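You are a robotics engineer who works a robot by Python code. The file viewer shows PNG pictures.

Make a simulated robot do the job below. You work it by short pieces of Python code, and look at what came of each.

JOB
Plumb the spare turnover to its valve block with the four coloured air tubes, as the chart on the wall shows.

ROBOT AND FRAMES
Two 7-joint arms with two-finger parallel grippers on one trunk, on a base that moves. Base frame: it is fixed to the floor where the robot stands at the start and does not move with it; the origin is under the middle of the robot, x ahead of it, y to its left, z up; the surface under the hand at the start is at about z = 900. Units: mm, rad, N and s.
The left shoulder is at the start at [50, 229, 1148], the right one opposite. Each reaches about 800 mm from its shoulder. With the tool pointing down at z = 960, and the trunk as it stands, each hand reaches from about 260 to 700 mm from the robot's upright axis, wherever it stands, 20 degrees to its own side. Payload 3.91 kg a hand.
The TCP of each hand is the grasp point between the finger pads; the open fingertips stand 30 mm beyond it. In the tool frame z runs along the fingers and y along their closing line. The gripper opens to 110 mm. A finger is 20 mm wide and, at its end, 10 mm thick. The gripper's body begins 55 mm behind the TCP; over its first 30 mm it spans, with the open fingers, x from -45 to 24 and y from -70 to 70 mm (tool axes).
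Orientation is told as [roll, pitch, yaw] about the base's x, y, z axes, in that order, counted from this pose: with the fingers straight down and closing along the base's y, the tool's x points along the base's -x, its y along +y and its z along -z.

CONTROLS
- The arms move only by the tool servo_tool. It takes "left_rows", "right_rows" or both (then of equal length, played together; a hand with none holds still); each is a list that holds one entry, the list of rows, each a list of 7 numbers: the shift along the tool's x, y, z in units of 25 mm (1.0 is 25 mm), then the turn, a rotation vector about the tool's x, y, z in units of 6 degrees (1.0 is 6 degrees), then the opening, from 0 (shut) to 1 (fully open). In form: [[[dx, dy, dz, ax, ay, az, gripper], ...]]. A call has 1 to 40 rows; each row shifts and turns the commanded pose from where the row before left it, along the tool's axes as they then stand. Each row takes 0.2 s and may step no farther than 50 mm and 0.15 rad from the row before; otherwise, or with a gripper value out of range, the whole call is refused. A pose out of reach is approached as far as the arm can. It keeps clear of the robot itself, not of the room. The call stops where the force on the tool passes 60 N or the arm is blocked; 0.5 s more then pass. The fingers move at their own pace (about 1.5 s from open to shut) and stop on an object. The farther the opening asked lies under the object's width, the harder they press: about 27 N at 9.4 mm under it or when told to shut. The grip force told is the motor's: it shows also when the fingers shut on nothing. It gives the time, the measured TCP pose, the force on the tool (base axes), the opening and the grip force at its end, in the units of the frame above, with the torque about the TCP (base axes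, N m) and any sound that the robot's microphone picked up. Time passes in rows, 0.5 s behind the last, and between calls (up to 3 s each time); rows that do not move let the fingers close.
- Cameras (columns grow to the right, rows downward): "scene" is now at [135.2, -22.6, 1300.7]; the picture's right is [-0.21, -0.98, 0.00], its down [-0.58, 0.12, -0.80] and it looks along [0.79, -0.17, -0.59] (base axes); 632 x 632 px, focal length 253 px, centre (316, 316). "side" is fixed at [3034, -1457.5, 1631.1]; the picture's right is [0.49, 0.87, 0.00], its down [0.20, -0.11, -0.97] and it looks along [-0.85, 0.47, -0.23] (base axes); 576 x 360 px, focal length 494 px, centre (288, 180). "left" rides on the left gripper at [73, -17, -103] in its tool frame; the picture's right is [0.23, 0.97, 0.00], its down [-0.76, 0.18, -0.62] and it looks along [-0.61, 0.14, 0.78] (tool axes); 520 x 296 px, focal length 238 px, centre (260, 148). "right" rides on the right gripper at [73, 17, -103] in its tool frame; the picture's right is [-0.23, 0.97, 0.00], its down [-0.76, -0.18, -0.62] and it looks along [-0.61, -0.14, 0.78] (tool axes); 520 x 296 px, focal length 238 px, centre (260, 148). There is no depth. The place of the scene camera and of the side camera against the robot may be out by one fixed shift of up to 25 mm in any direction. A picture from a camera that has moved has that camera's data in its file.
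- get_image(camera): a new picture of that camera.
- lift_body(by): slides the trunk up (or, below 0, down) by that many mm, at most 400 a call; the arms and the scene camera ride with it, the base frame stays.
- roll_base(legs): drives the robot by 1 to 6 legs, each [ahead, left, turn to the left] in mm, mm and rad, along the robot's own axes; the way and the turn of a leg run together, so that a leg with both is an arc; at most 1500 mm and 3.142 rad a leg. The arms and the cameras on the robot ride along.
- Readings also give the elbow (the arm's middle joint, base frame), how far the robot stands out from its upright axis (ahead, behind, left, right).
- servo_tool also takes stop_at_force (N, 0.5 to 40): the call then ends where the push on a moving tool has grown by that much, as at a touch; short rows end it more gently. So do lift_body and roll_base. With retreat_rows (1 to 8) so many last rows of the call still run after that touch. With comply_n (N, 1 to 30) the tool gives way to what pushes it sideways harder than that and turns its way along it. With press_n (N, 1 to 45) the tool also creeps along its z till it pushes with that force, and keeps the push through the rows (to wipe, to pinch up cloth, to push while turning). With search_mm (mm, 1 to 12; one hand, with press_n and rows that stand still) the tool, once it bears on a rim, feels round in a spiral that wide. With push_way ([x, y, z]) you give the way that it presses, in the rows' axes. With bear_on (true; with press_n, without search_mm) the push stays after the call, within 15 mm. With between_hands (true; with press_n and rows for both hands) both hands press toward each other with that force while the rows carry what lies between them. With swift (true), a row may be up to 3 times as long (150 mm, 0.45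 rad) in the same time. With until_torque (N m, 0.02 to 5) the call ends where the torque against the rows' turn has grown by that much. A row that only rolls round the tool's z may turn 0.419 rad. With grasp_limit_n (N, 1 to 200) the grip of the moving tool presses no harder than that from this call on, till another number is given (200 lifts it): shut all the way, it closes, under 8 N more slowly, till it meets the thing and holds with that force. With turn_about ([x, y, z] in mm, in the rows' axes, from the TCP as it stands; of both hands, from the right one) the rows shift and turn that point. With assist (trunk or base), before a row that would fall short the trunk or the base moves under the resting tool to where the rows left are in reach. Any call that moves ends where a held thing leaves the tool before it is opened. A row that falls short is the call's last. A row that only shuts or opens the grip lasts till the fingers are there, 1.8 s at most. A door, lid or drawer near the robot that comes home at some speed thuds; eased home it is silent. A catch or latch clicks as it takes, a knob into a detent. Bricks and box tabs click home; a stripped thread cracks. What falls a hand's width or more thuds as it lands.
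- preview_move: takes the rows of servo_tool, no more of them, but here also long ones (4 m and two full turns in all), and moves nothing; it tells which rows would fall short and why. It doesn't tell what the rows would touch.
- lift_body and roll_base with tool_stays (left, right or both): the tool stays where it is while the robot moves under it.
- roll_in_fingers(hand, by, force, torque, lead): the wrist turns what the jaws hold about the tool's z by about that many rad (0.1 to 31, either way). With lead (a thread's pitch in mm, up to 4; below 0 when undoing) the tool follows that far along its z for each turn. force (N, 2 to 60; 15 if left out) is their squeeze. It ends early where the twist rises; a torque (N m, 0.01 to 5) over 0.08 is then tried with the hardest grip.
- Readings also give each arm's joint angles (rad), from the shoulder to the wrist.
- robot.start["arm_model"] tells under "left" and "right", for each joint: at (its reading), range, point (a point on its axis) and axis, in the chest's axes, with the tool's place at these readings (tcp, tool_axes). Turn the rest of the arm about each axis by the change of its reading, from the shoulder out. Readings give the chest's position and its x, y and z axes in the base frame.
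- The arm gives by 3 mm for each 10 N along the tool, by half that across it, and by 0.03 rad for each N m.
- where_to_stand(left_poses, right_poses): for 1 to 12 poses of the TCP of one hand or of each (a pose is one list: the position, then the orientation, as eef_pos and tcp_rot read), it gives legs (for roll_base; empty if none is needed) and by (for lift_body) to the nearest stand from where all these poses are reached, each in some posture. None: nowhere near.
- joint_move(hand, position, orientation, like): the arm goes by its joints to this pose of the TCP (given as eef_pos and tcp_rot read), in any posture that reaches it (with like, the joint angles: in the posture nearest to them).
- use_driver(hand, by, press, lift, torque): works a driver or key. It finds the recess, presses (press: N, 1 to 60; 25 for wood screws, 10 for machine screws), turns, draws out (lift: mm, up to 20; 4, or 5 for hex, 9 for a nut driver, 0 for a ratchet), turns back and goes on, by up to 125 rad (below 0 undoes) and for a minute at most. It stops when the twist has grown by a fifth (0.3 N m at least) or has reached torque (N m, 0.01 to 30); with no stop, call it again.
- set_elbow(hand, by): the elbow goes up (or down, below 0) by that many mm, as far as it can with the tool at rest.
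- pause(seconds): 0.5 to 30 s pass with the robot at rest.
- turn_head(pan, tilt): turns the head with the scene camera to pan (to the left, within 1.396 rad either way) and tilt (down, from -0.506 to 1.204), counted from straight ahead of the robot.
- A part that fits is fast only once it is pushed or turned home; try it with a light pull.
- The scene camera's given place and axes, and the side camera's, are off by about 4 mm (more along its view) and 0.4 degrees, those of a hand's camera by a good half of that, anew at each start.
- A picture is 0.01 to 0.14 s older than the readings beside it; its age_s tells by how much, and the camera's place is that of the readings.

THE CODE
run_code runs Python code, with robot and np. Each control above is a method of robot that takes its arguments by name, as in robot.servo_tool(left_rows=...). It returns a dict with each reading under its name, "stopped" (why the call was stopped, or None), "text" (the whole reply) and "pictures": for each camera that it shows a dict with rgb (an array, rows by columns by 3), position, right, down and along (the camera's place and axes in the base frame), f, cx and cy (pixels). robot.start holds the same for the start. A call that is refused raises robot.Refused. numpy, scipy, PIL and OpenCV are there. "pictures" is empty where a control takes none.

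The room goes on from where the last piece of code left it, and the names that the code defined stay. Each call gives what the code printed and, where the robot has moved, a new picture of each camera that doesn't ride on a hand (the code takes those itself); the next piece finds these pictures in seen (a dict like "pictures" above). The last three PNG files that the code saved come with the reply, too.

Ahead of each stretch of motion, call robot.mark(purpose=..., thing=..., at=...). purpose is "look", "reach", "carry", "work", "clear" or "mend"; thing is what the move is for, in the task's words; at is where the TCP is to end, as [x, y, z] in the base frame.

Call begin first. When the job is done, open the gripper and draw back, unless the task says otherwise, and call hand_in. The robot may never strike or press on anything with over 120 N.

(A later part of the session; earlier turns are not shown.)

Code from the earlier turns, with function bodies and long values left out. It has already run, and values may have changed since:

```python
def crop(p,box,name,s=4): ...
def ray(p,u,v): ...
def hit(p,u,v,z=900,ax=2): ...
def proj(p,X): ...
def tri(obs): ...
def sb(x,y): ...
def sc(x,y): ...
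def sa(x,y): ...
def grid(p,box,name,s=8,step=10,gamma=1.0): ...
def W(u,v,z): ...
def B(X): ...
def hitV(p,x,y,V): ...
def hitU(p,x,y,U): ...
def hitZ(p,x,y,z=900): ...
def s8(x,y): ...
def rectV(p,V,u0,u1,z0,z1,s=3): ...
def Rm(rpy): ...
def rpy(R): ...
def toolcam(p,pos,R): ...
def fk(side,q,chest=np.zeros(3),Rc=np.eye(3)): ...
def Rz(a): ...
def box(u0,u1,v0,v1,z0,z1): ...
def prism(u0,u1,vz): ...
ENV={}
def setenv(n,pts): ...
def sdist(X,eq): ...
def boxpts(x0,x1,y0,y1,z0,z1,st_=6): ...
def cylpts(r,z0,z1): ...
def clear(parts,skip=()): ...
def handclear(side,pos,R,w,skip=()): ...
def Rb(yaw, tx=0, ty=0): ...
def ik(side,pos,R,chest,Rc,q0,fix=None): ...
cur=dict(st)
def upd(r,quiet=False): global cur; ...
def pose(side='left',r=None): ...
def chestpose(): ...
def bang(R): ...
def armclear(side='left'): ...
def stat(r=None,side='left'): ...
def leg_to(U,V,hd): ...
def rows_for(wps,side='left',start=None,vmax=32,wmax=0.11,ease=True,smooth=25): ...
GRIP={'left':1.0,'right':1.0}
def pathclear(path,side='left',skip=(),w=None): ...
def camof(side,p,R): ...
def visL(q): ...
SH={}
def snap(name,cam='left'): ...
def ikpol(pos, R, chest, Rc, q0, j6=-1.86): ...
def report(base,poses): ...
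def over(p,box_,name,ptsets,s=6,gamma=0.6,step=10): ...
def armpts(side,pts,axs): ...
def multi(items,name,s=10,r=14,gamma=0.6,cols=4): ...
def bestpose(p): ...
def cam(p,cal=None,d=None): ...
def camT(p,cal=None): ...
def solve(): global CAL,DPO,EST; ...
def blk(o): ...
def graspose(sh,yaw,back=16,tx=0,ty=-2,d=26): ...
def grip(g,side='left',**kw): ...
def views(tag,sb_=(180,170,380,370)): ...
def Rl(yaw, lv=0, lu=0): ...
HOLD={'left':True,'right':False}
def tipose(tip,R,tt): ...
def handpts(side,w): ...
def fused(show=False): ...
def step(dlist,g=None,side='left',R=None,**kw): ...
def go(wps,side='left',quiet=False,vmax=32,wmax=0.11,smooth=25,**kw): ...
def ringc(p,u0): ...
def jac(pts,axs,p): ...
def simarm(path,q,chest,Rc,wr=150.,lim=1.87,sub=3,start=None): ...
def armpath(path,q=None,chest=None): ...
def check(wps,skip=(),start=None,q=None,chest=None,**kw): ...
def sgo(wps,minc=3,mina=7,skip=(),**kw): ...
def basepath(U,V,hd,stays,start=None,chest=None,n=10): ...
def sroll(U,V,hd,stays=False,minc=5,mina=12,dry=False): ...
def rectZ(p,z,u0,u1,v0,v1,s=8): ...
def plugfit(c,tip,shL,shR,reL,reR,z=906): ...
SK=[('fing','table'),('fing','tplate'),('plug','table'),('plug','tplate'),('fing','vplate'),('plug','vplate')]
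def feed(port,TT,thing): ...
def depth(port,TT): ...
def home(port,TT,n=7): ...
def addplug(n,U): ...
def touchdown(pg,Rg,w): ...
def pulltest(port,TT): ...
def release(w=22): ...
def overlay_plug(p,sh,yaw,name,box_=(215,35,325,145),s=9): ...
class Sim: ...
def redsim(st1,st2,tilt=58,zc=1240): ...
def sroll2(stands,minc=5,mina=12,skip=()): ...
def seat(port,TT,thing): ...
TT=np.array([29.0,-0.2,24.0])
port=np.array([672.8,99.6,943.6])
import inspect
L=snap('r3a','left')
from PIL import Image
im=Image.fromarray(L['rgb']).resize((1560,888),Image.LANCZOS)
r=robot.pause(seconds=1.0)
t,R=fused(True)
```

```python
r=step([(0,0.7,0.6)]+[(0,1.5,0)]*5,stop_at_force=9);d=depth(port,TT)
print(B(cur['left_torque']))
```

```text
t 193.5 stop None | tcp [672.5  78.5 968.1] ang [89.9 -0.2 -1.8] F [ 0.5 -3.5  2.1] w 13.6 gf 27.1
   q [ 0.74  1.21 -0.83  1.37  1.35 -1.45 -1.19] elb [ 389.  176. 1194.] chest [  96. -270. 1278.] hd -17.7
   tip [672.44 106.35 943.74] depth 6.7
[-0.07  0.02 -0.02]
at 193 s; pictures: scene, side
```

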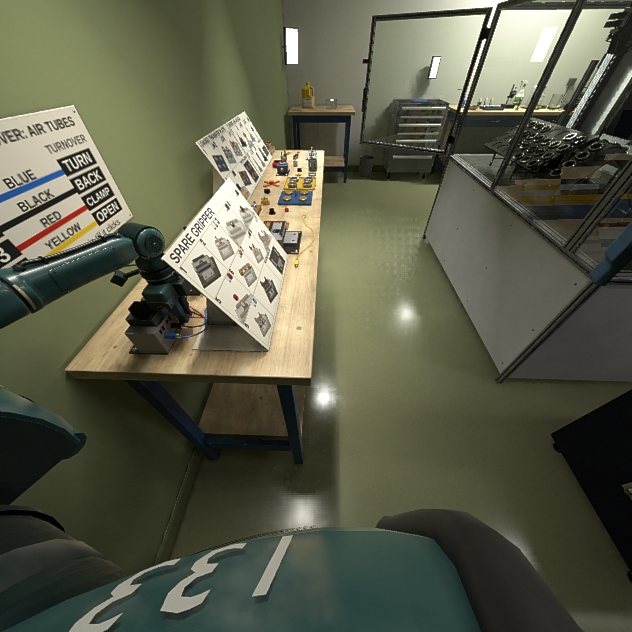

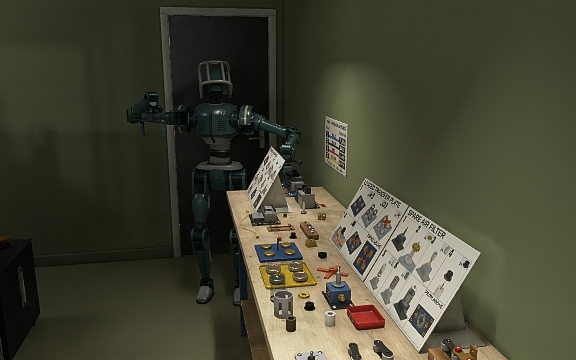

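```python
def finish(port,TT,dep):
    F=-B(cur['left_wrist_force'])[1]
    n=int(round((13-dep+ (15-max(F,0))*0.58)/1.5))
    print('n',n)
    ok,d=home(port,TT,n)
    if not ok:
        r=step([(0,1.5,0)]*4,stop_at_force=14);d=depth(port,TT);ok='snap' in r['text']
    if ok: print('pull',pulltest(port,TT))
    return ok
print(finish(port,TT,d))
```

```text
n 9
t 195.5 stop None | tcp [672.6  84.7 968. ] ang [89.8 -0.1 -2.3] F [ -0.1 -15.6   0.6] w 13.6 gf 26.7
   q [ 0.73  1.22 -0.82  1.35  1.37 -1.44 -1.23] elb [ 387.  178. 1196.] chest [  96. -270. 1277.] hd -17.7
   SOUND ['heard: snap']
   tip [672.48 112.9  943.06] depth 13.3
t 196.8 stop None | tcp [671.7  84.5 967.6] ang [90.2 -0.1 -1. ] F [0.4 7.7 1.4] w 13.6 gf 27.1
   q [ 0.74  1.21 -0.83  1.37  1.33 -1.46 -1.19] elb [ 386.  176. 1196.] chest [  95. -268. 1276.] hd -17.7
   tip [671.75 112.45 943.34] depth 12.9
pull (np.float64(7.715042315730442), np.float64(12.850226214235661))
True
at 197 s; pictures: scene, side
```

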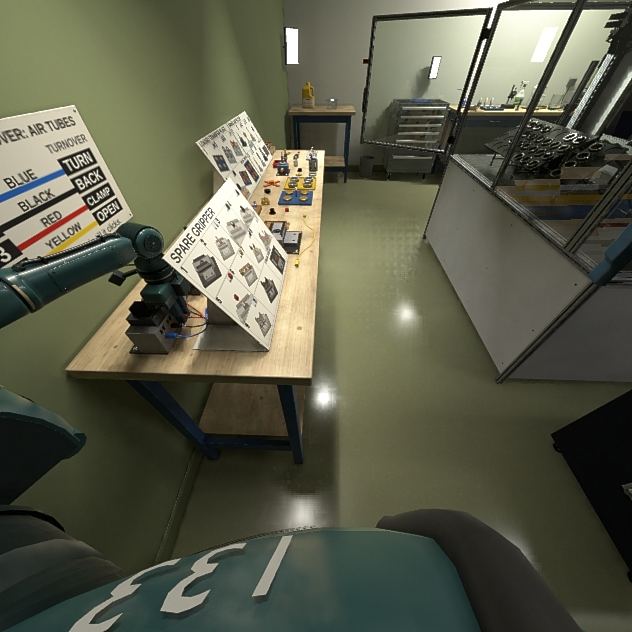

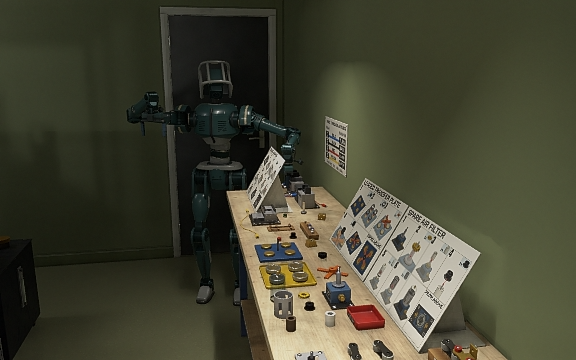

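```python
print({k:(v[1].min(0).round(),v[1].max(0).round()) for k,v in ENV.items()})
```

```text
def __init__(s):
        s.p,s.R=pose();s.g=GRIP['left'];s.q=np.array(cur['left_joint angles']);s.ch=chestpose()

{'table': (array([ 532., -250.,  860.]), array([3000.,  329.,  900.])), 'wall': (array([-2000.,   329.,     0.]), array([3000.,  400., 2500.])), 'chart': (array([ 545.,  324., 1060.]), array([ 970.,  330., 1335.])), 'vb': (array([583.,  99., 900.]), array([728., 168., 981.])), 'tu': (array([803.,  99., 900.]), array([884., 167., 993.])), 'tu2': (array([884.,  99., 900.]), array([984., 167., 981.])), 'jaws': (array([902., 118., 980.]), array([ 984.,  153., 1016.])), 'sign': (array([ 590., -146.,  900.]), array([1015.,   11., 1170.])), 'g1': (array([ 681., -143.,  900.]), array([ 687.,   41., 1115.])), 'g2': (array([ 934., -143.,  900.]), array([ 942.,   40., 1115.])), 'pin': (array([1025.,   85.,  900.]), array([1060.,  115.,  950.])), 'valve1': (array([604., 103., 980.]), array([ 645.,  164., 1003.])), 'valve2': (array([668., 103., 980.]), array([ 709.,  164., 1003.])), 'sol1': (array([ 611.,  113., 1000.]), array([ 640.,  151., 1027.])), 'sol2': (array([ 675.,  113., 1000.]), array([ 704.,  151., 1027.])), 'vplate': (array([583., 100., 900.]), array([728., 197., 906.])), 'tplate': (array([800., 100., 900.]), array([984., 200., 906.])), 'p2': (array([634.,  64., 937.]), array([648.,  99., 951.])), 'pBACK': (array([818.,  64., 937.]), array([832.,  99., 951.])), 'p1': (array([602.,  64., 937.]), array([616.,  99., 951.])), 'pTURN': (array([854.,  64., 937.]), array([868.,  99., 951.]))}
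at 197 s; pictures: none, as the robot has not moved
```

```python
s=Sim();s.g=22/110
g=22/110
wp1=[(W(672,83,1005),Rl(90,1),g,20),(W(690,80,1045),Rl(82,0),g),(W(752,92,1066),Rl(45,0),26/110)]
s.mv(wp1)
s.roll(267,-148,-17.7)
s.mv([(W(940,218,1000),Rl(30,0),26/110),(W(945,220,950),Rl(25,0),24/110)])
s.mv([(W(945,220,930),Rl(25,0),24/110)])
print(np.round(s.q,2))
for j in robot.start['arm_model']['left']['joints'] if 'joints' in robot.start['arm_model']['left'] else []: print(j['range'])
```

```text
rows 11 hand [(-14.8, ('plug', 'vb'), 0), (-8.9, ('plug', 'valve2'), 2), (1.4, ('plug', 'sol2'), 4)] 
     arm [(23.8, ('wrist', 'sign'), 1), (40.8, ('fore', 'sign'), 1), (70.4, ('wrist', 'g1'), 0)] err 0.0 q [ 1.18  0.99 -0.88  0.94  1.18 -1.72 -2.2 ] elb [ 455.  120. 1217.]
ROLL (267, -148, -17.7) hand [(19.8, ('cam', 'chart'), 9), (20.1, ('fing', 'jaws'), 6)] arm [(28.7, ('elbow', 'chart'), 9), (33.7, ('elbow', 'wall'), 9)] err 0.0 tcp [ 924.  212. 1066.]
rows 6 hand [(5.3, ('body', 'jaws'), 4), (20.6, ('cam', 'chart'), 0), (22.5, ('fing', 'tu2'), 3)] 
     arm [(31.3, ('elbow', 'chart'), 0), (35.7, ('fore', 'chart'), 0), (36.3, ('elbow', 'wall'), 0)] err 0.0 q [ 1.12  0.79 -0.94  0.51  1.16 -1.44 -2.75] elb [ 649.  190. 1186.]
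rows 2 hand [(4.0, ('body', 'tu2'), 1), (5.7, ('body', 'jaws'), 0), (24.3, ('fing', 'tu2'), 0)] 
     arm [(65.4, ('wrist', 'chart'), 1), (67.5, ('upper', 'sign'), 1), (68.8, ('fore', 'chart'), 0)] err 0.0 q [ 1.12  0.75 -0.94  0.42  1.16 -1.39 -2.79] elb [ 654.  177. 1181.]
[ 1.12  0.75 -0.94  0.42  1.16 -1.39 -2.79]
at 197 s; pictures: none, as the robot has not moved
```

```python
robot.mark(purpose='clear',thing='red air tube',at=list(map(float,W(752,92,1066))))
release();addplug('p3',672.5)
r=sgo(wp1,minc=-1)
robot.mark(purpose='reach',thing='free end of the red air tube',at=list(map(float,W(924,212,1066))))
sroll(267,-148,-17.7)
L,S,D=views('42',(120,170,340,370))
```

```text
t 197.6 stop None | tcp [671.7  84.7 967.8] ang [90.  -0.2 -1.3] F [-0.8 -1.1  2.2] w 13.6 gf 26.6
   q [ 0.73  1.21 -0.82  1.36  1.34 -1.45 -1.2 ] elb [ 386.  176. 1196.] chest [  95. -269. 1277.] hd -17.7
t 198.3 stop None | tcp [671.7  84.6 967.4] ang [90.   0.2 -1.4] F [-0.8  0.3 -0.5] w 21.7 gf 0.1
   q [ 0.73  1.21 -0.82  1.36  1.35 -1.46 -1.21] elb [ 386.  176. 1196.] chest [  96. -268. 1277.] hd -17.7
rows 11 hand [(3.2, ('fing', 'p2'), 0), (3.2, ('fing', 'p3'), 0), (3.4, ('body', 'sol1'), 0)] 
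     arm [(24.2, ('wrist', 'sign'), 1), (41.2, ('fore', 'sign'), 1), (71.6, ('wrist', 'g1'), 0)] err 0.0 q [ 1.17  0.99 -0.88  0.94  1.18 -1.72 -2.2 ] elb [ 455.  120. 1218.]
t 200.9 stop None | tcp [ 751.1   92.2 1066.4] ang [45.  -0.3  0. ] F [0.  0.3 0.2] w 25.5 gf 0.1
   q [ 1.16  0.99 -0.85  0.95  1.18 -1.72 -2.2 ] elb [ 454.  123. 1218.] chest [  96. -268. 1277.] hd -17.7
roll hand [(19.0, ('cam', 'chart'), 9), (20.5, ('fing', 'jaws'), 6)] arm [(26.9, ('elbow', 'chart'), 9), (31.9, ('elbow', 'wall'), 9), (32.3, ('fore', 'chart'), 9)] err 0.0 elb [ 625.  242. 1217.]
t 203.5 stop None | tcp [ 922.5  213.2 1065.6] ang [45.  -0.3  0. ] F [0.3 0.9 0.6] w 25.5 gf 0.0
   q [ 1.16  0.99 -0.85  0.94  1.18 -1.72 -2.2 ] elb [ 626.  242. 1216.] chest [ 267. -148. 1277.] hd -17.8
at 204 s; pictures: scene, side, a.png, b.png, c.png
```

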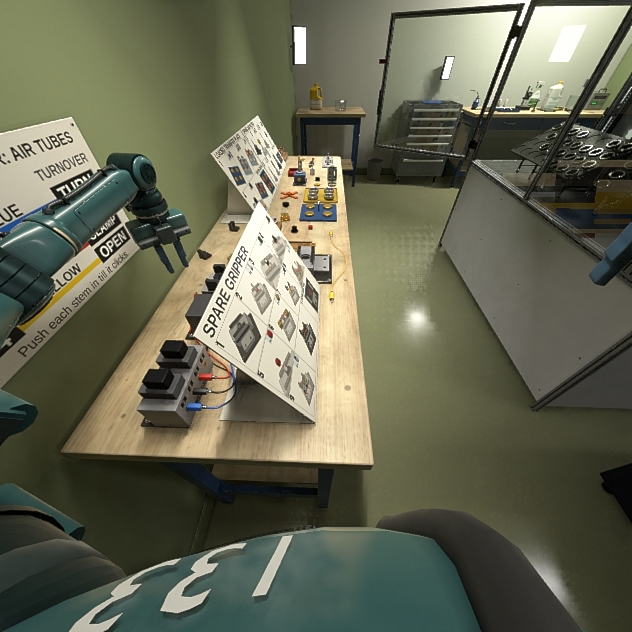

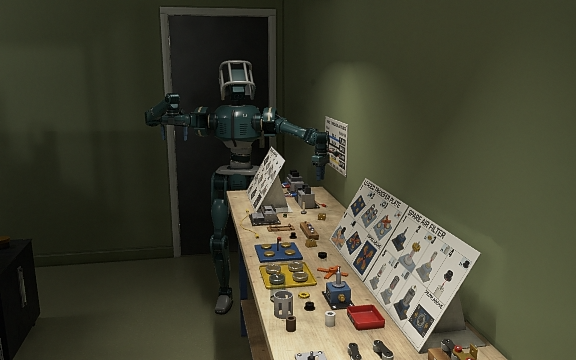

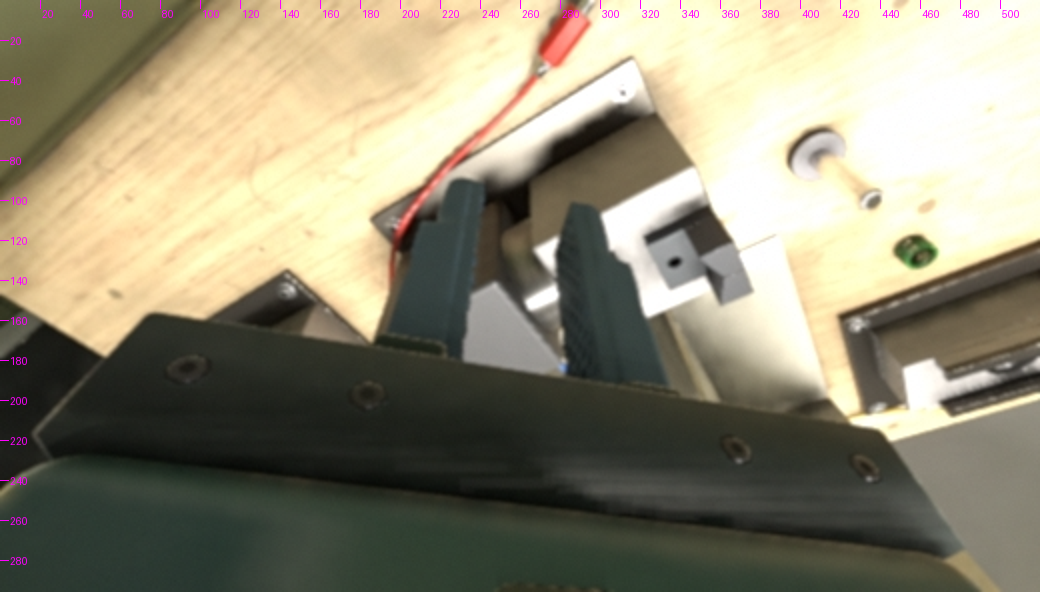

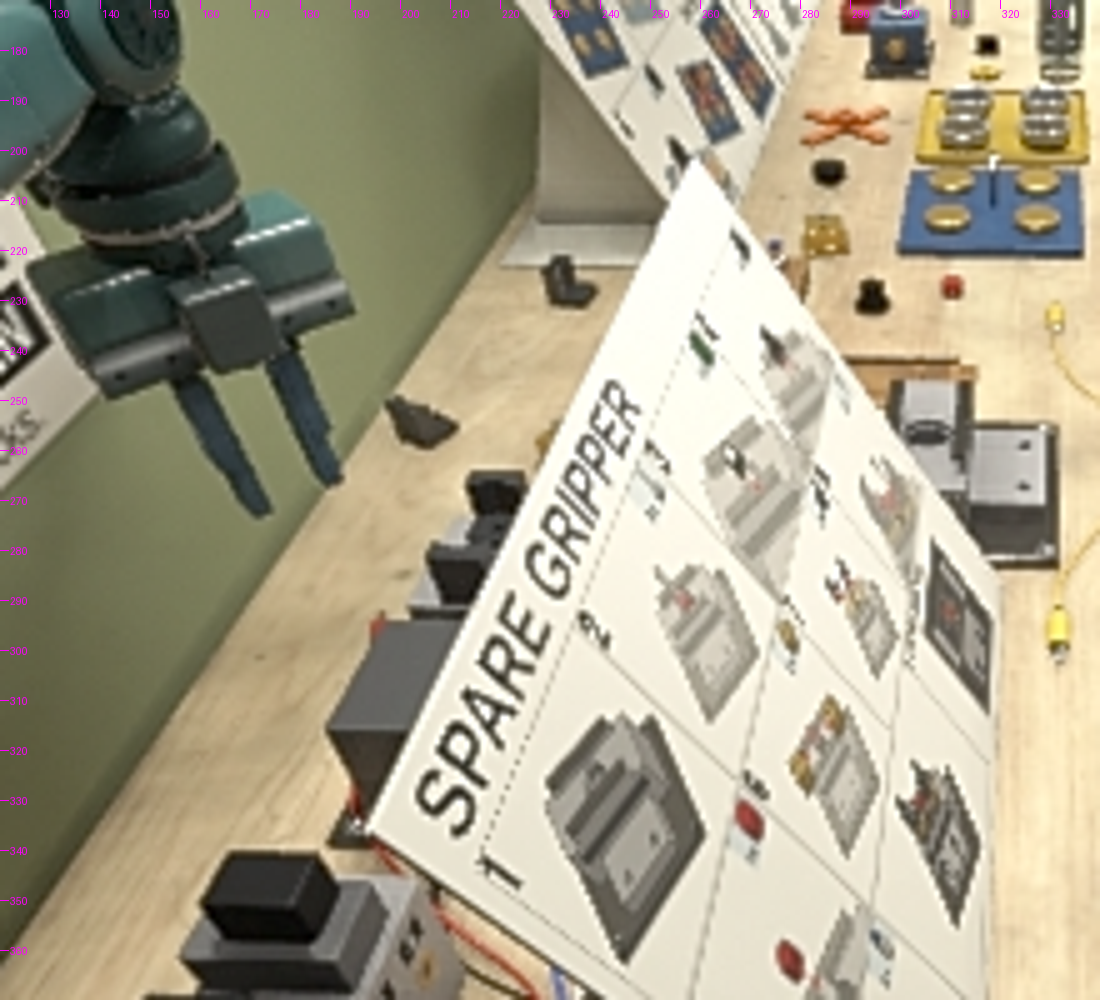

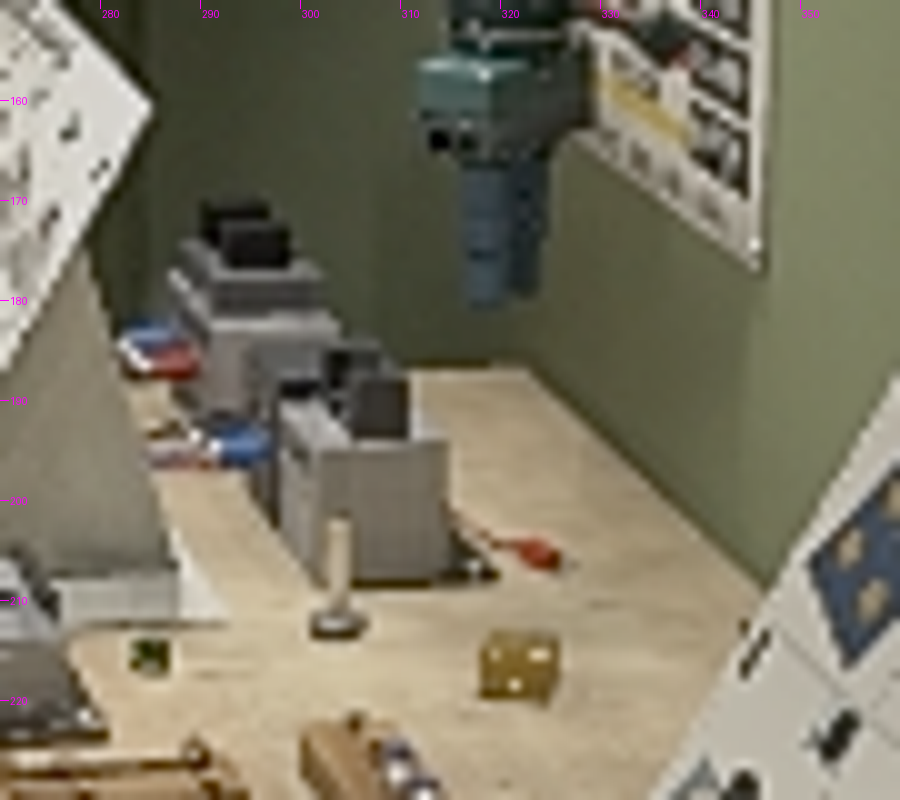

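```python
grid(L,(245,0,325,60),'a.png',12,step=5,gamma=1.3)
```

```text
at 204 s; pictures: a.png
```

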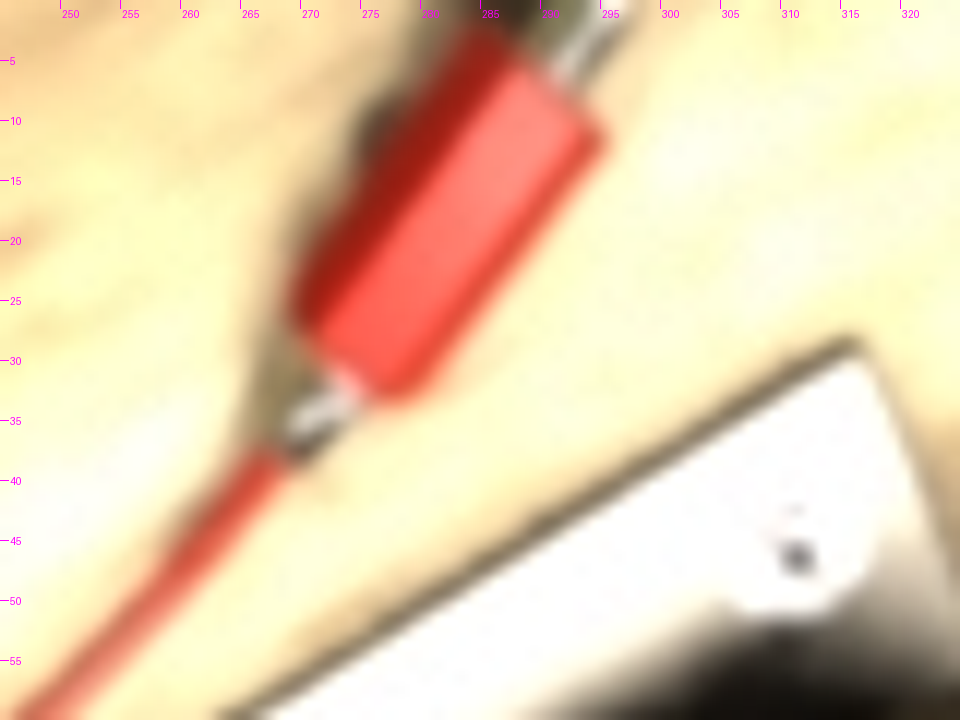

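```python
sh,yaw=plugfit(cam(L),(298.5,-5),(283.5,2.5),(295.3,11.5),(269,25.5),(279.5,33.5))
yaw%=360
print(hitZ(cam(L),316.5,28.5,906),hitZ(cam(L),186,108,906))
pg,Rg=graspose(sh,yaw,back=15.3,tx=0,ty=-1.0,d=24.3);print(B(pg))
s=Sim()
s.mv([(pg+[0,0,75],Rg,24/110),(pg+[0,0,19],Rg,23/110)])
s.mv([(pg,Rg,23/110)])
am=robot.start['arm_model']['left'];print(type(am)); print([ (j['range']) for j in (am['joints'] if 'joints' in am else am) if isinstance(j,dict)] if not isinstance(am,dict) or 'joints' in am else am.keys())
```

```text
sh [967.64 229.26 906.  ] len 24.1 stem 12.4 w 14.1 13.2 yaw 22.5 23.2
[982.15 198.06 906.  ] [807.93 200.22 906.  ]
[953.9  223.56 930.3 ]
rows 7 hand [(9.6, ('body', 'jaws'), 5), (19.1, ('cam', 'chart'), 0), (22.9, ('body', 'tu2'), 6)] 
     arm [(30.9, ('elbow', 'chart'), 0), (35.5, ('fore', 'chart'), 0), (35.9, ('elbow', 'wall'), 0)] err 0.8 q [ 1.26  0.63 -0.94  0.12  1.11 -1.38 -2.98] elb [ 675.  139. 1208.]
rows 2 hand [(4.3, ('body', 'tu2'), 1), (9.6, ('body', 'jaws'), 0), (28.3, ('fing', 'tu2'), 0)] 
     arm [(49.0, ('elbow', 'sign'), 1), (54.3, ('upper', 'sign'), 1), (61.6, ('wrist', 'chart'), 0)] err 47.2 q [ 1.3   0.53 -0.94  0.03  1.1  -1.31 -3.  ] elb [ 683.  110. 1214.]
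<class 'dict'>
dict_keys(['at', 'range', 'point', 'axis', 'slides', 'tcp', 'tool_axes'])
at 204 s; pictures: none, as the robot has not moved
```

```python
import io,contextlib,time
print(am['range'])
def quiet(f,*a,**k):
    with contextlib.redirect_stdout(io.StringIO()): return f(*a,**k)
def simseq(seq,s=None):
    s=s or Sim();out=[]
    for it in seq:
        if it[0]=='mv':
            pc,ac,err,o=quiet(check,it[1],SK,start=(s.p,s.R,s.g),q=s.q,chest=s.ch,**(it[2] if len(it)>2 else {}));s.p,s.R,s.g=it[1][-1][:3];s.q=o[-1][0]
        else:
            U,V,hd,st=it[1:];bp=basepath(U,V,hd,st,start=(s.p,s.R),chest=s.ch);ac,err,o=armpath(bp,s.q,s.ch);pc=pathclear([x[:3] for x in bp],skip=SK)
            s.p,s.R=bp[-1][:2];s.ch=bp[-1][3:5];s.q=o[-1][0]
        Q=np.array([x[0] for x in o])
        out.append((pc[0][:2],ac[0][:2],round(err,1),'q4min',Q[:,3].min().round(2),'q7',Q[:,6].min().round(2),Q[:,6].max().round(2),'q6',Q[:,5].min().round(2)))
    return out,s
portC=np.array([961.5,98.9,943.4]);Ri=Rl(90,1.5);preC=tipose(portC-[0,4.5,0],Ri,TT)
wpg=[(pg+[0,0,75],Rg,24/110),(pg+[0,0,19],Rg,23/110),(pg,Rg,23/110)]
wpl=[(pg+[0,0,12],Rg,0),(pg+W(-20,-6,35),Rg,0),(W(880,212,1005),Rl(25),0),(W(848,198,1036),Rl(20),0),(W(822,135,1042),Rl(45),0),(W(828,68,1042),Rl(80,2),0),(W(900,66,1030),Rl(90,2.5),0),(W(961,66,1010),Rl(90,2),0),(preC,Ri,0)]
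t0=time.time()
for st in [(267,-148,-26),(267,-170,-30),(267,-190,-35),(267,-210,-42),(267,-170,-36)]:
    o,_=simseq([('roll',*st,True),('mv',wpg),('mv',wpl)])
    print(st);[print('   ',x) for x in o]
print(time.time()-t0)
```

```text
[[-1.15192, 2.96706], [-0.40143, 2.56563], [-2.56563, 2.56563], [0.03491, 2.51327], [-2.86234, 2.86234], [-2.00713, 2.00713], [-3.00197, 3.00197]]
(267, -148, -26)
    ((18.5, ('cam', 'chart')), (15.8, ('elbow', 'chart')), np.float64(0.0), 'q4min', np.float64(0.97), 'q7', np.float64(-2.19), np.float64(-2.15), 'q6', np.float64(-1.72))
    ((4.3, ('body', 'tu2')), (18.5, ('elbow', 'chart')), np.float64(0.0), 'q4min', np.float64(0.56), 'q7', np.float64(-2.8), np.float64(-2.2), 'q6', np.float64(-1.66))
    ((4.5, ('body', 'jaws')), (-18.5, ('elbow', 'wall')), np.float64(0.0), 'q4min', np.float64(0.64), 'q7', np.float64(-2.76), np.float64(-0.95), 'q6', np.float64(-1.65))
(267, -170, -30)
    ((18.5, ('cam', 'chart')), (26.3, ('elbow', 'chart')), np.float64(0.0), 'q4min', np.float64(0.97), 'q7', np.float64(-2.2), np.float64(-2.19), 'q6', np.float64(-1.72))
    ((4.3, ('body', 'tu2')), (33.3, ('fore', 'chart')), np.float64(0.0), 'q4min', np.float64(0.56), 'q7', np.float64(-2.86), np.float64(-2.25), 'q6', np.float64(-1.59))
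    ((4.5, ('body', 'jaws')), (-2.4, ('elbow', 'chart')), np.float64(0.0), 'q4min', np.float64(0.64), 'q7', np.float64(-2.82), np.float64(-0.99), 'q6', np.float64(-1.61))
(267, -190, -35)
    ((18.5, ('cam', 'chart')), (27.4, ('elbow', 'chart')), np.float64(0.0), 'q4min', np.float64(0.98), 'q7', np.float64(-2.27), np.float64(-2.2), 'q6', np.float64(-1.72))
    ((4.3, ('body', 'tu2')), (44.9, ('upper', 'sign')), np.float64(0.0), 'q4min', np.float64(0.54), 'q7', np.float64(-2.92), np.float64(-2.32), 'q6', np.float64(-1.45))
    ((4.5, ('body', 'jaws')), (13.7, ('wrist', 'sign')), np.float64(0.0), 'q4min', np.float64(0.63), 'q7', np.float64(-2.88), np.float64(-1.05), 'q6', np.float64(-1.6))
(267, -210, -42)
    ((18.5, ('cam', 'chart')), (27.9, ('elbow', 'chart')), np.float64(0.0), 'q4min', np.float64(0.99), 'q7', np.float64(-2.42), np.float64(-2.2), 'q6', np.float64(-1.72))
    ((4.3, ('body', 'tu2')), (32.2, ('upper', 'sign')), np.float64(0.0), 'q4min', np.float64(0.47), 'q7', np.float64(-3.0), np.float64(-2.47), 'q6', np.float64(-1.3))
    ((4.5, ('body', 'jaws')), (15.3, ('wrist', 'sign')), np.float64(0.0), 'q4min', np.float64(0.57), 'q7', np.float64(-3.0), np.float64(-1.33), 'q6', np.float64(-1.2))
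(267, -170, -36)
    ((18.5, ('cam', 'chart')), (23.9, ('elbow', 'chart')), np.float64(0.0), 'q4min', np.float64(0.98), 'q7', np.float64(-2.21), np.float64(-2.18), 'q6', np.float64(-1.72))
    ((4.3, ('body', 'tu2')), (37.1, ('fore', 'chart')), np.float64(0.0), 'q4min', np.float64(0.68), 'q7', np.float64(-2.83), np.float64(-2.26), 'q6', np.float64(-1.42))
    ((4.5, ('body', 'jaws')), (12.7, ('wrist', 'sign')), np.float64(0.0), 'q4min', np.float64(0.74), 'q7', np.float64(-2.8), np.float64(-1.0), 'q6', np.float64(-1.58))
11.2785005569458
at 204 s; pictures: none, as the robot has not moved
```

```python
print(cur['stopped in leg 1']); print(cur['stands out'], cur['robot x, y, heading'])
print(robot.start['text'][:3000])
grid(D,(170,50,350,340),'a.png',4,gamma=0.6)
grid(S,(60,380,632,632),'b.png',2,step=20,gamma=0.6)
```

```text
the held thing left the tool; the commanded pose is now the measured one
[576.0, 295.0, 641.0, 513.0] [202.5, -224.9, -0.628]
clock: 0.0
left_eef_pos: [376.2, 145.3, 761.7]
left_tcp_rot: [0.001, 0.001, -0.001]
left_wrist_force: [-0.3, -1.0, -0.4]
left_torque: [0.0, -0.01, -0.03]
left_grip_width: 110.0
left_finger_force: 0.0
left_joint angles: [0.113, -0.037, -0.243, 1.892, -0.009, -2.011, 0.243]
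left_elbow: [105.2, 214.0, 843.5]
right_eef_pos: [463.9, -249.0, 1118.7]
right_tcp_rot: [0.0, 0.001, -0.001]
right_wrist_force: [-1.0, 0.6, -0.4]
right_torque: [0.0, 0.05, 0.0]
right_grip_width: 110.0
right_finger_force: 0.0
right_joint angles: [1.724, 0.829, -1.269, 1.644, -1.424, 1.976, -2.279]
right_elbow: [269.2, -445.5, 1187.6]
trunk travel left (down, up): [-368.0, 135.0]
robot x, y, heading: [1.5, -5.2, 0.005]
stands out: [512.0, 295.0, 295.0, 514.0]
chest position: [-0.5, 0.8, 1148.0]
chest axes: [[1.0, 0.0, 0.0], [0.0, 1.0, 0.0], [0.0, 0.0, 1.0]]
head pan, tilt: [-0.209, 0.635]
at 204 s; pictures: a.png, b.png
```

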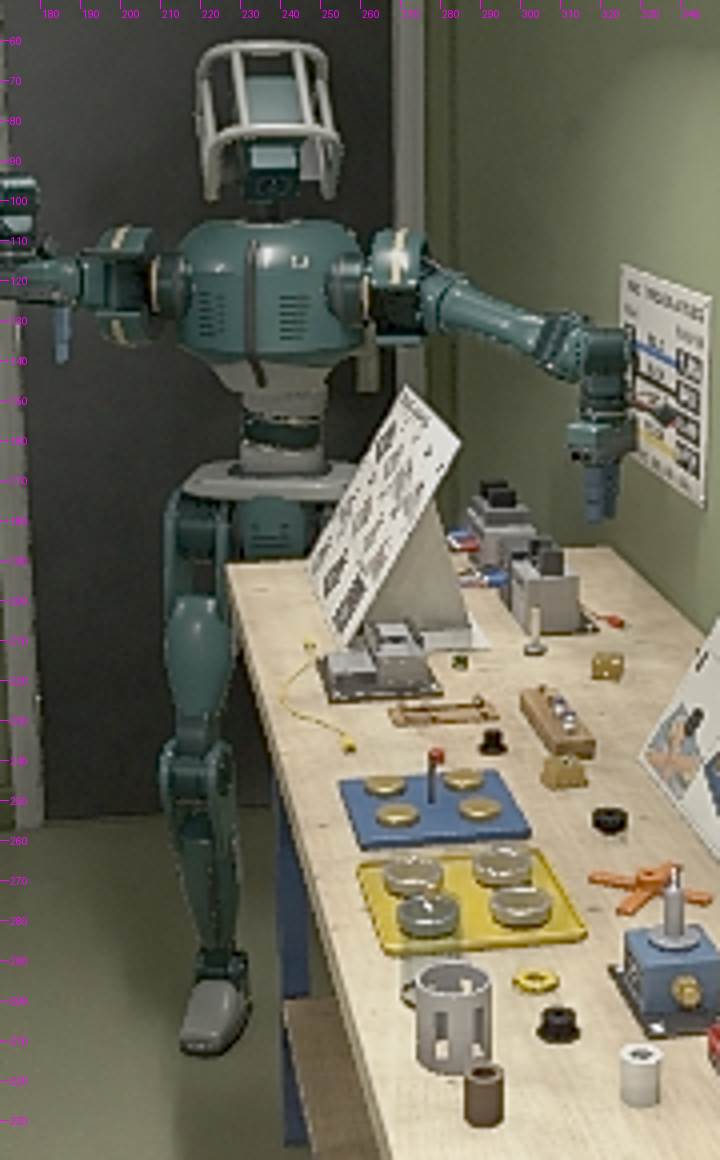

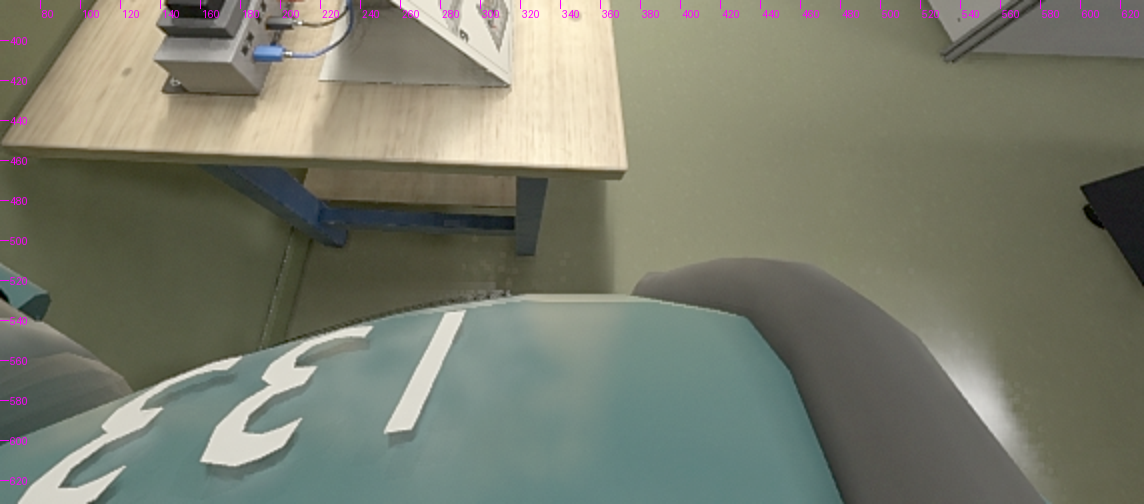

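```python
st=(264,-180,-35)
o,_=simseq([('roll',*st,True),('mv',wpg),('mv',wpl)]);[print(x) for x in o]
assert min(x[1][0] for x in o)>10 and max(x[2] for x in o)<1
robot.mark(purpose='reach',thing='free end of the red air tube',at=list(map(float,pg)))
r=sroll(*st,stays=True)
assert not r['stopped']
r=sgo(wpg[:2],skip=SK)
L=snap('L43');overlay_plug(L,sh,yaw,'a.png');grid(L,(215,35,325,145),'b.png',9,step=5)
```

```text
((18.5, ('cam', 'chart')), (26.8, ('elbow', 'chart')), np.float64(0.0), 'q4min', np.float64(0.98), 'q7', np.float64(-2.25), np.float64(-2.2), 'q6', np.float64(-1.72))
((4.3, ('body', 'tu2')), (45.4, ('fore', 'chart')), np.float64(0.0), 'q4min', np.float64(0.57), 'q7', np.float64(-2.89), np.float64(-2.29), 'q6', np.float64(-1.46))
((4.5, ('body', 'jaws')), (13.4, ('wrist', 'sign')), np.float64(0.0), 'q4min', np.float64(0.65), 'q7', np.float64(-2.85), np.float64(-1.03), 'q6', np.float64(-1.6))
roll hand [(18.5, ('cam', 'chart'), 0), (23.5, ('cam', 'wall'), 0)] arm [(26.8, ('elbow', 'chart'), 0), (30.6, ('fore', 'chart'), 2), (31.8, ('elbow', 'wall'), 0)] err 0.0 elb [ 623.  227. 1285.]
t 206.7 stop None | tcp [ 922.4  213.4 1065.5] ang [45.  -0.2  0. ] F [ 0.5  0.1 -0.8] w 25.5 gf 0.2
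   q [ 0.69  1.62 -0.83  1.11  1.66 -1.46 -2.24] elb [ 623.  226. 1288.] chest [ 264. -179. 1278.] hd -35.0
rows 7 hand [(9.6, ('body', 'jaws'), 5), (19.1, ('cam', 'chart'), 0), (22.9, ('body', 'tu2'), 6)] 
     arm [(45.1, ('fore', 'chart'), 0), (50.1, ('fore', 'wall'), 0), (53.1, ('elbow', 'chart'), 0)] err 0.0 q [ 0.72  1.28 -0.83  0.64  1.51 -1.36 -2.86] elb [ 669.  174. 1208.]
t 208.6 stop None | tcp [953.5 223.  950.5] ang [22.7 -0.2 -1.1] F [-0.  -0.2  0.2] w 22.8 gf 0.0
   q [ 0.71  1.27 -0.8   0.64  1.5  -1.37 -2.85] elb [ 669.  173. 1207.] chest [ 264. -180. 1278.] hd -35.0
at 209 s; pictures: scene, side, a.png, b.png
```

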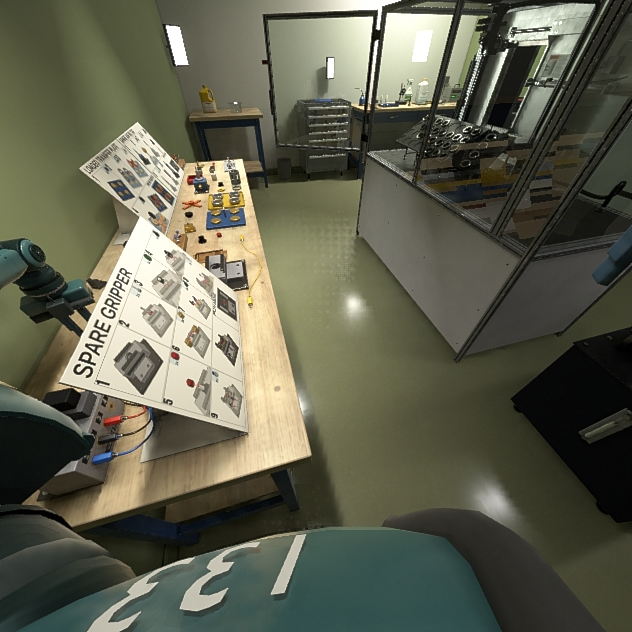

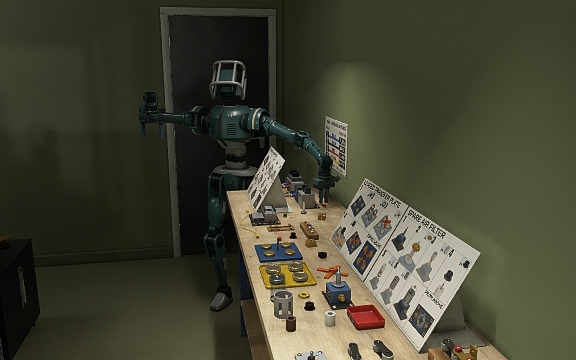

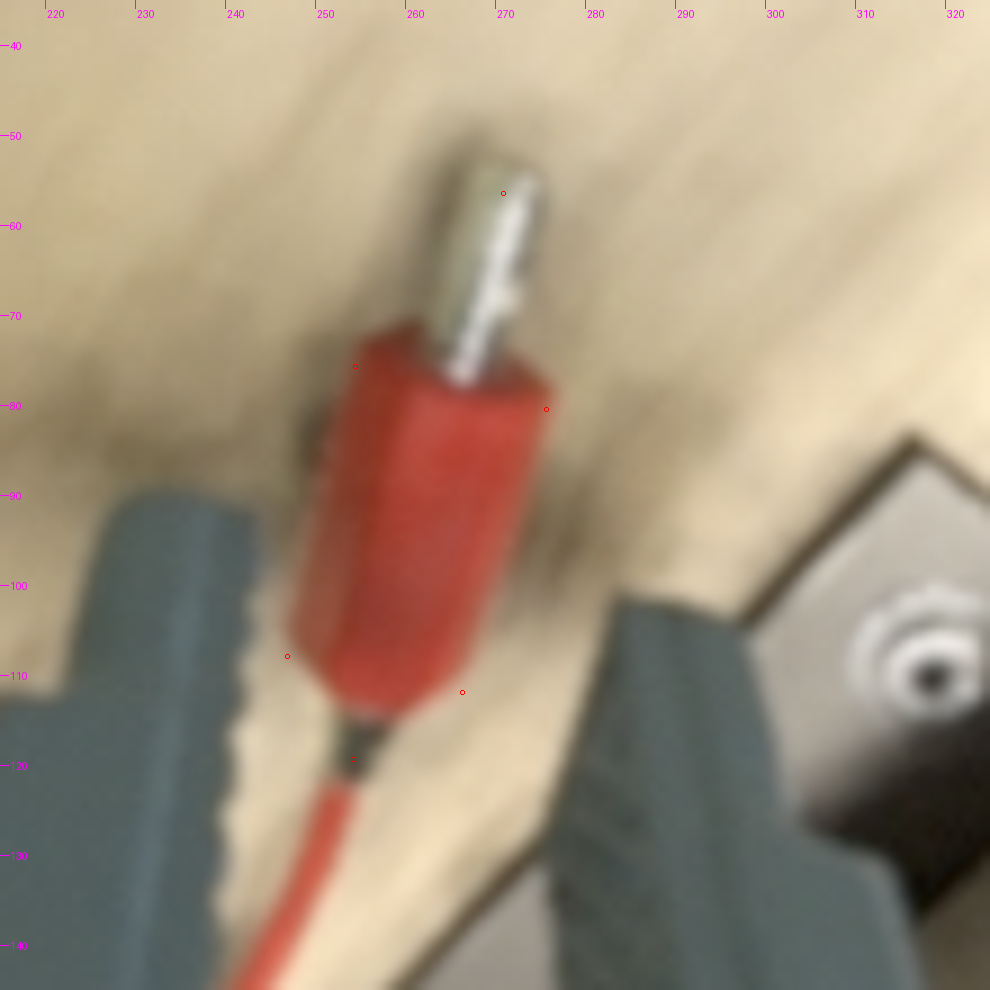

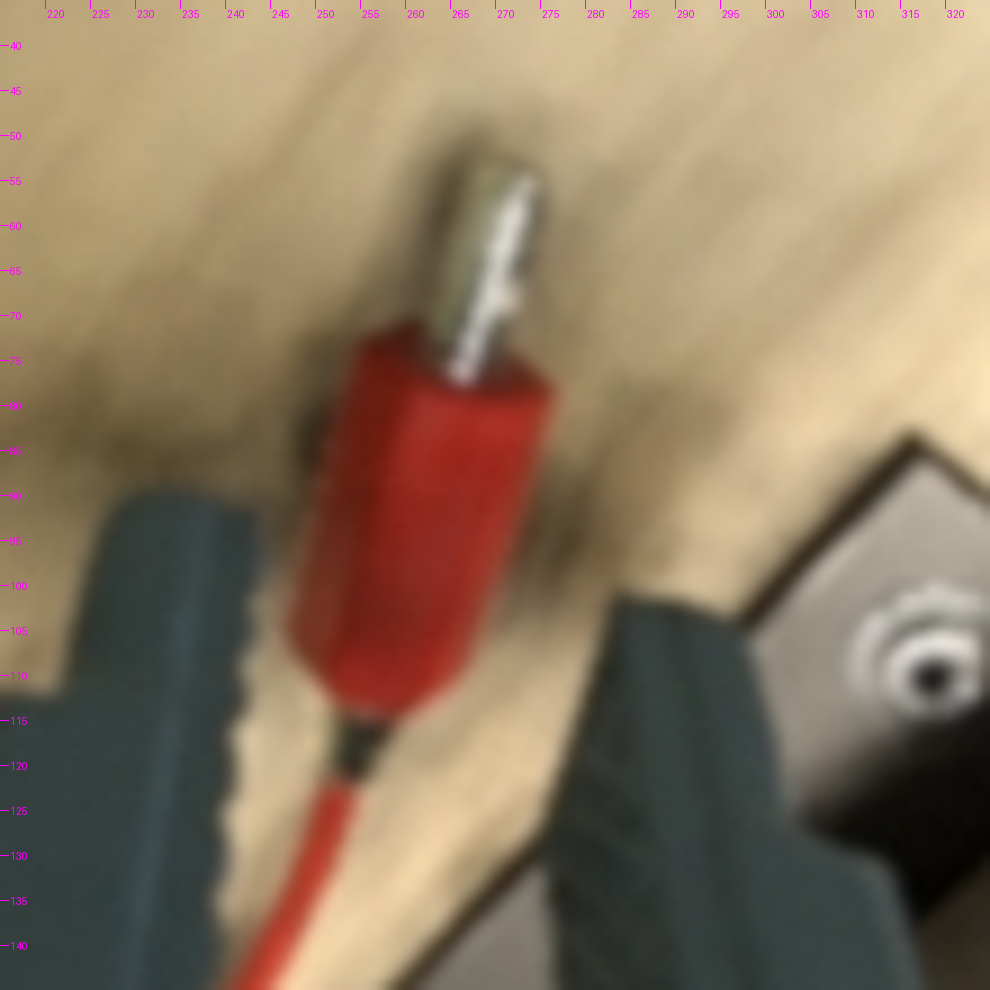

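```python
sh,yaw=plugfit(cam(L),(271.5,53.7),(254.7,73.2),(276.5,77.8),(246.7,105.3),(266.5,109.7));yaw%=360
print('plate',hitZ(cam(L),316.5,83.5,906),hitZ(cam(L),258,145,906),hitZ(cam(L),316.5,83.0,900))
pg,Rg=graspose(sh,yaw,back=15.3,tx=0,ty=-1.0,d=24.3);print(B(pg))
t,R=touchdown(pg,Rg,20)
a=W(np.cos(np.radians(yaw)),np.sin(np.radians(yaw)),0)
print('TT pred',R.T@(W(*sh)+14*a-t))
L=snap('L44');grid(L,(215,45,325,155),'b.png',9,step=5)
```

```text
sh [969.22 230.04 906.  ] len 23.9 stem 13.9 w 14.2 14.2 yaw 21.8 21.6
plate [984.26 200.11 906.  ] [920.27 200.92 906.  ] [983.19 197.51 900.  ]
[955.41 224.52 930.3 ]
t 210.8 stop stopped in row 7 (left hand): the force on the tool changed by as much as was asked; the commanded pose now lies on the row's line, as far along as the tool got | tcp [954.2 224.4 930. ] ang [21.8  0.2 -0.7] F [ 0.  -0.1  0.9] w 20.2 gf 0.0
   q [ 0.72  1.22 -0.8   0.56  1.48 -1.33 -2.91] elb [ 671.  164. 1196.] chest [ 264. -180. 1278.] hd -35.0
t 211.8 stop None | tcp [954.2 224.4 930. ] ang [21.8  0.2 -0.7] F [ 0.5 -0.7  0.9] w 13.5 gf 27.0
   q [ 0.72  1.22 -0.8   0.56  1.48 -1.33 -2.91] elb [ 671.  164. 1196.] chest [ 264. -180. 1278.] hd -35.0
read [954.21 224.36 930.  ] cam [956.14 225.77 928.94] fk [955.77 225.13 931.21]
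TT pred [29.24  0.6  23.59]
at 212 s; pictures: scene, side, b.png
```

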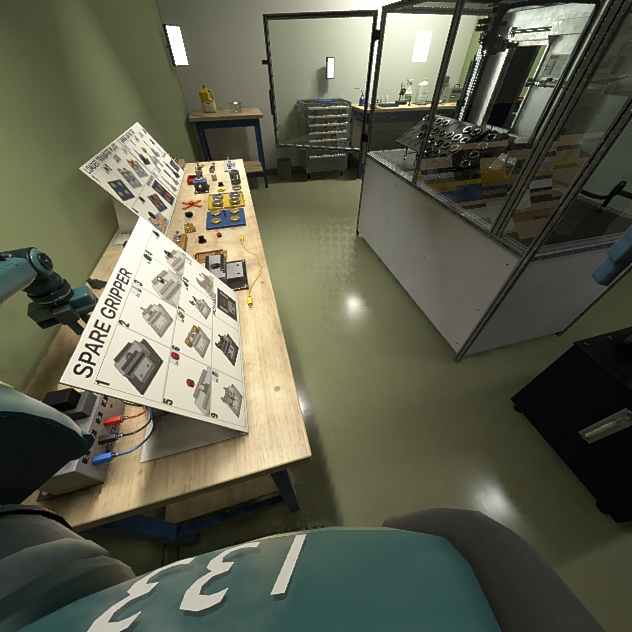

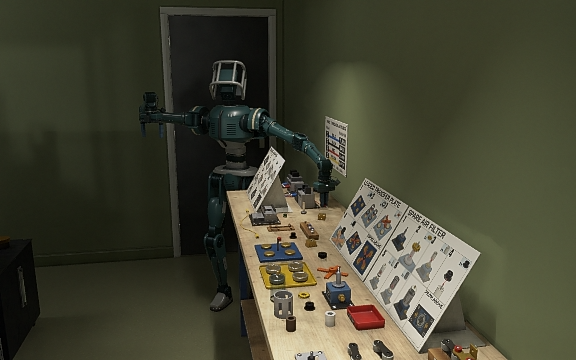

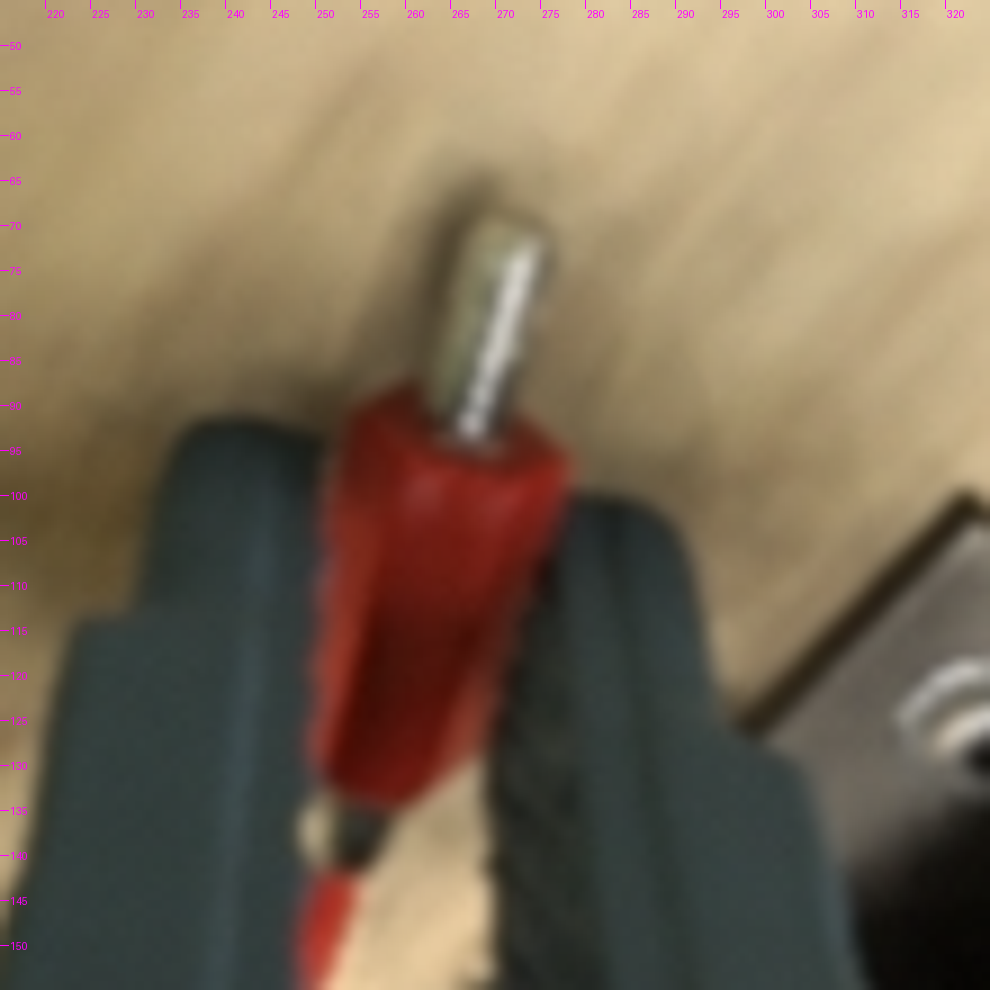

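```python
TT=np.array([29.2,-0.1,24.0])
preC=tipose(portC-[0,4.5,0],Ri,TT)
t,R=fused()
wpl=[(t+W(-2,-1,12),R,0,6),(t+W(-22,-6,38),R,0,16),(W(880,212,1005),Rl(25),0,24),(W(848,198,1036),Rl(22),0,24),(W(822,135,1042),Rl(45),0,24),(W(830,69,1042),Rl(80,2.5),0,24),(W(895,67,1030),Rl(90,3),0,24)]
robot.mark(purpose='carry',thing='red air tube to the CLAMP port',at=list(map(float,preC)))
r=sgo(wpl,skip=SK)
L,S,D=views('45',(40,330,240,510))
```

```text
rows 23 hand [(6.0, ('body', 'tu2'), 0), (7.0, ('body', 'jaws'), 3), (8.0, ('plug', 'tu'), 22)] 
     arm [(29.8, ('elbow', 'chart'), 9), (34.8, ('elbow', 'wall'), 9), (36.9, ('wrist', 'sign'), 22)] err 0.0 q [ 0.19  1.52 -0.32  1.51  1.57 -1.42 -1.01] elb [ 633.  219. 1259.]
t 216.7 stop None | tcp [ 893.6   65.9 1031.7] ang [89.8  0.2 -3. ] F [-0.5  0.6 -1.2] w 13.5 gf 27.4
   q [ 0.17  1.51 -0.29  1.5   1.56 -1.43 -1.02] elb [ 632.  219. 1259.] chest [ 264. -180. 1279.] hd -35.0
at 217 s; pictures: scene, side, a.png, b.png, c.png
```

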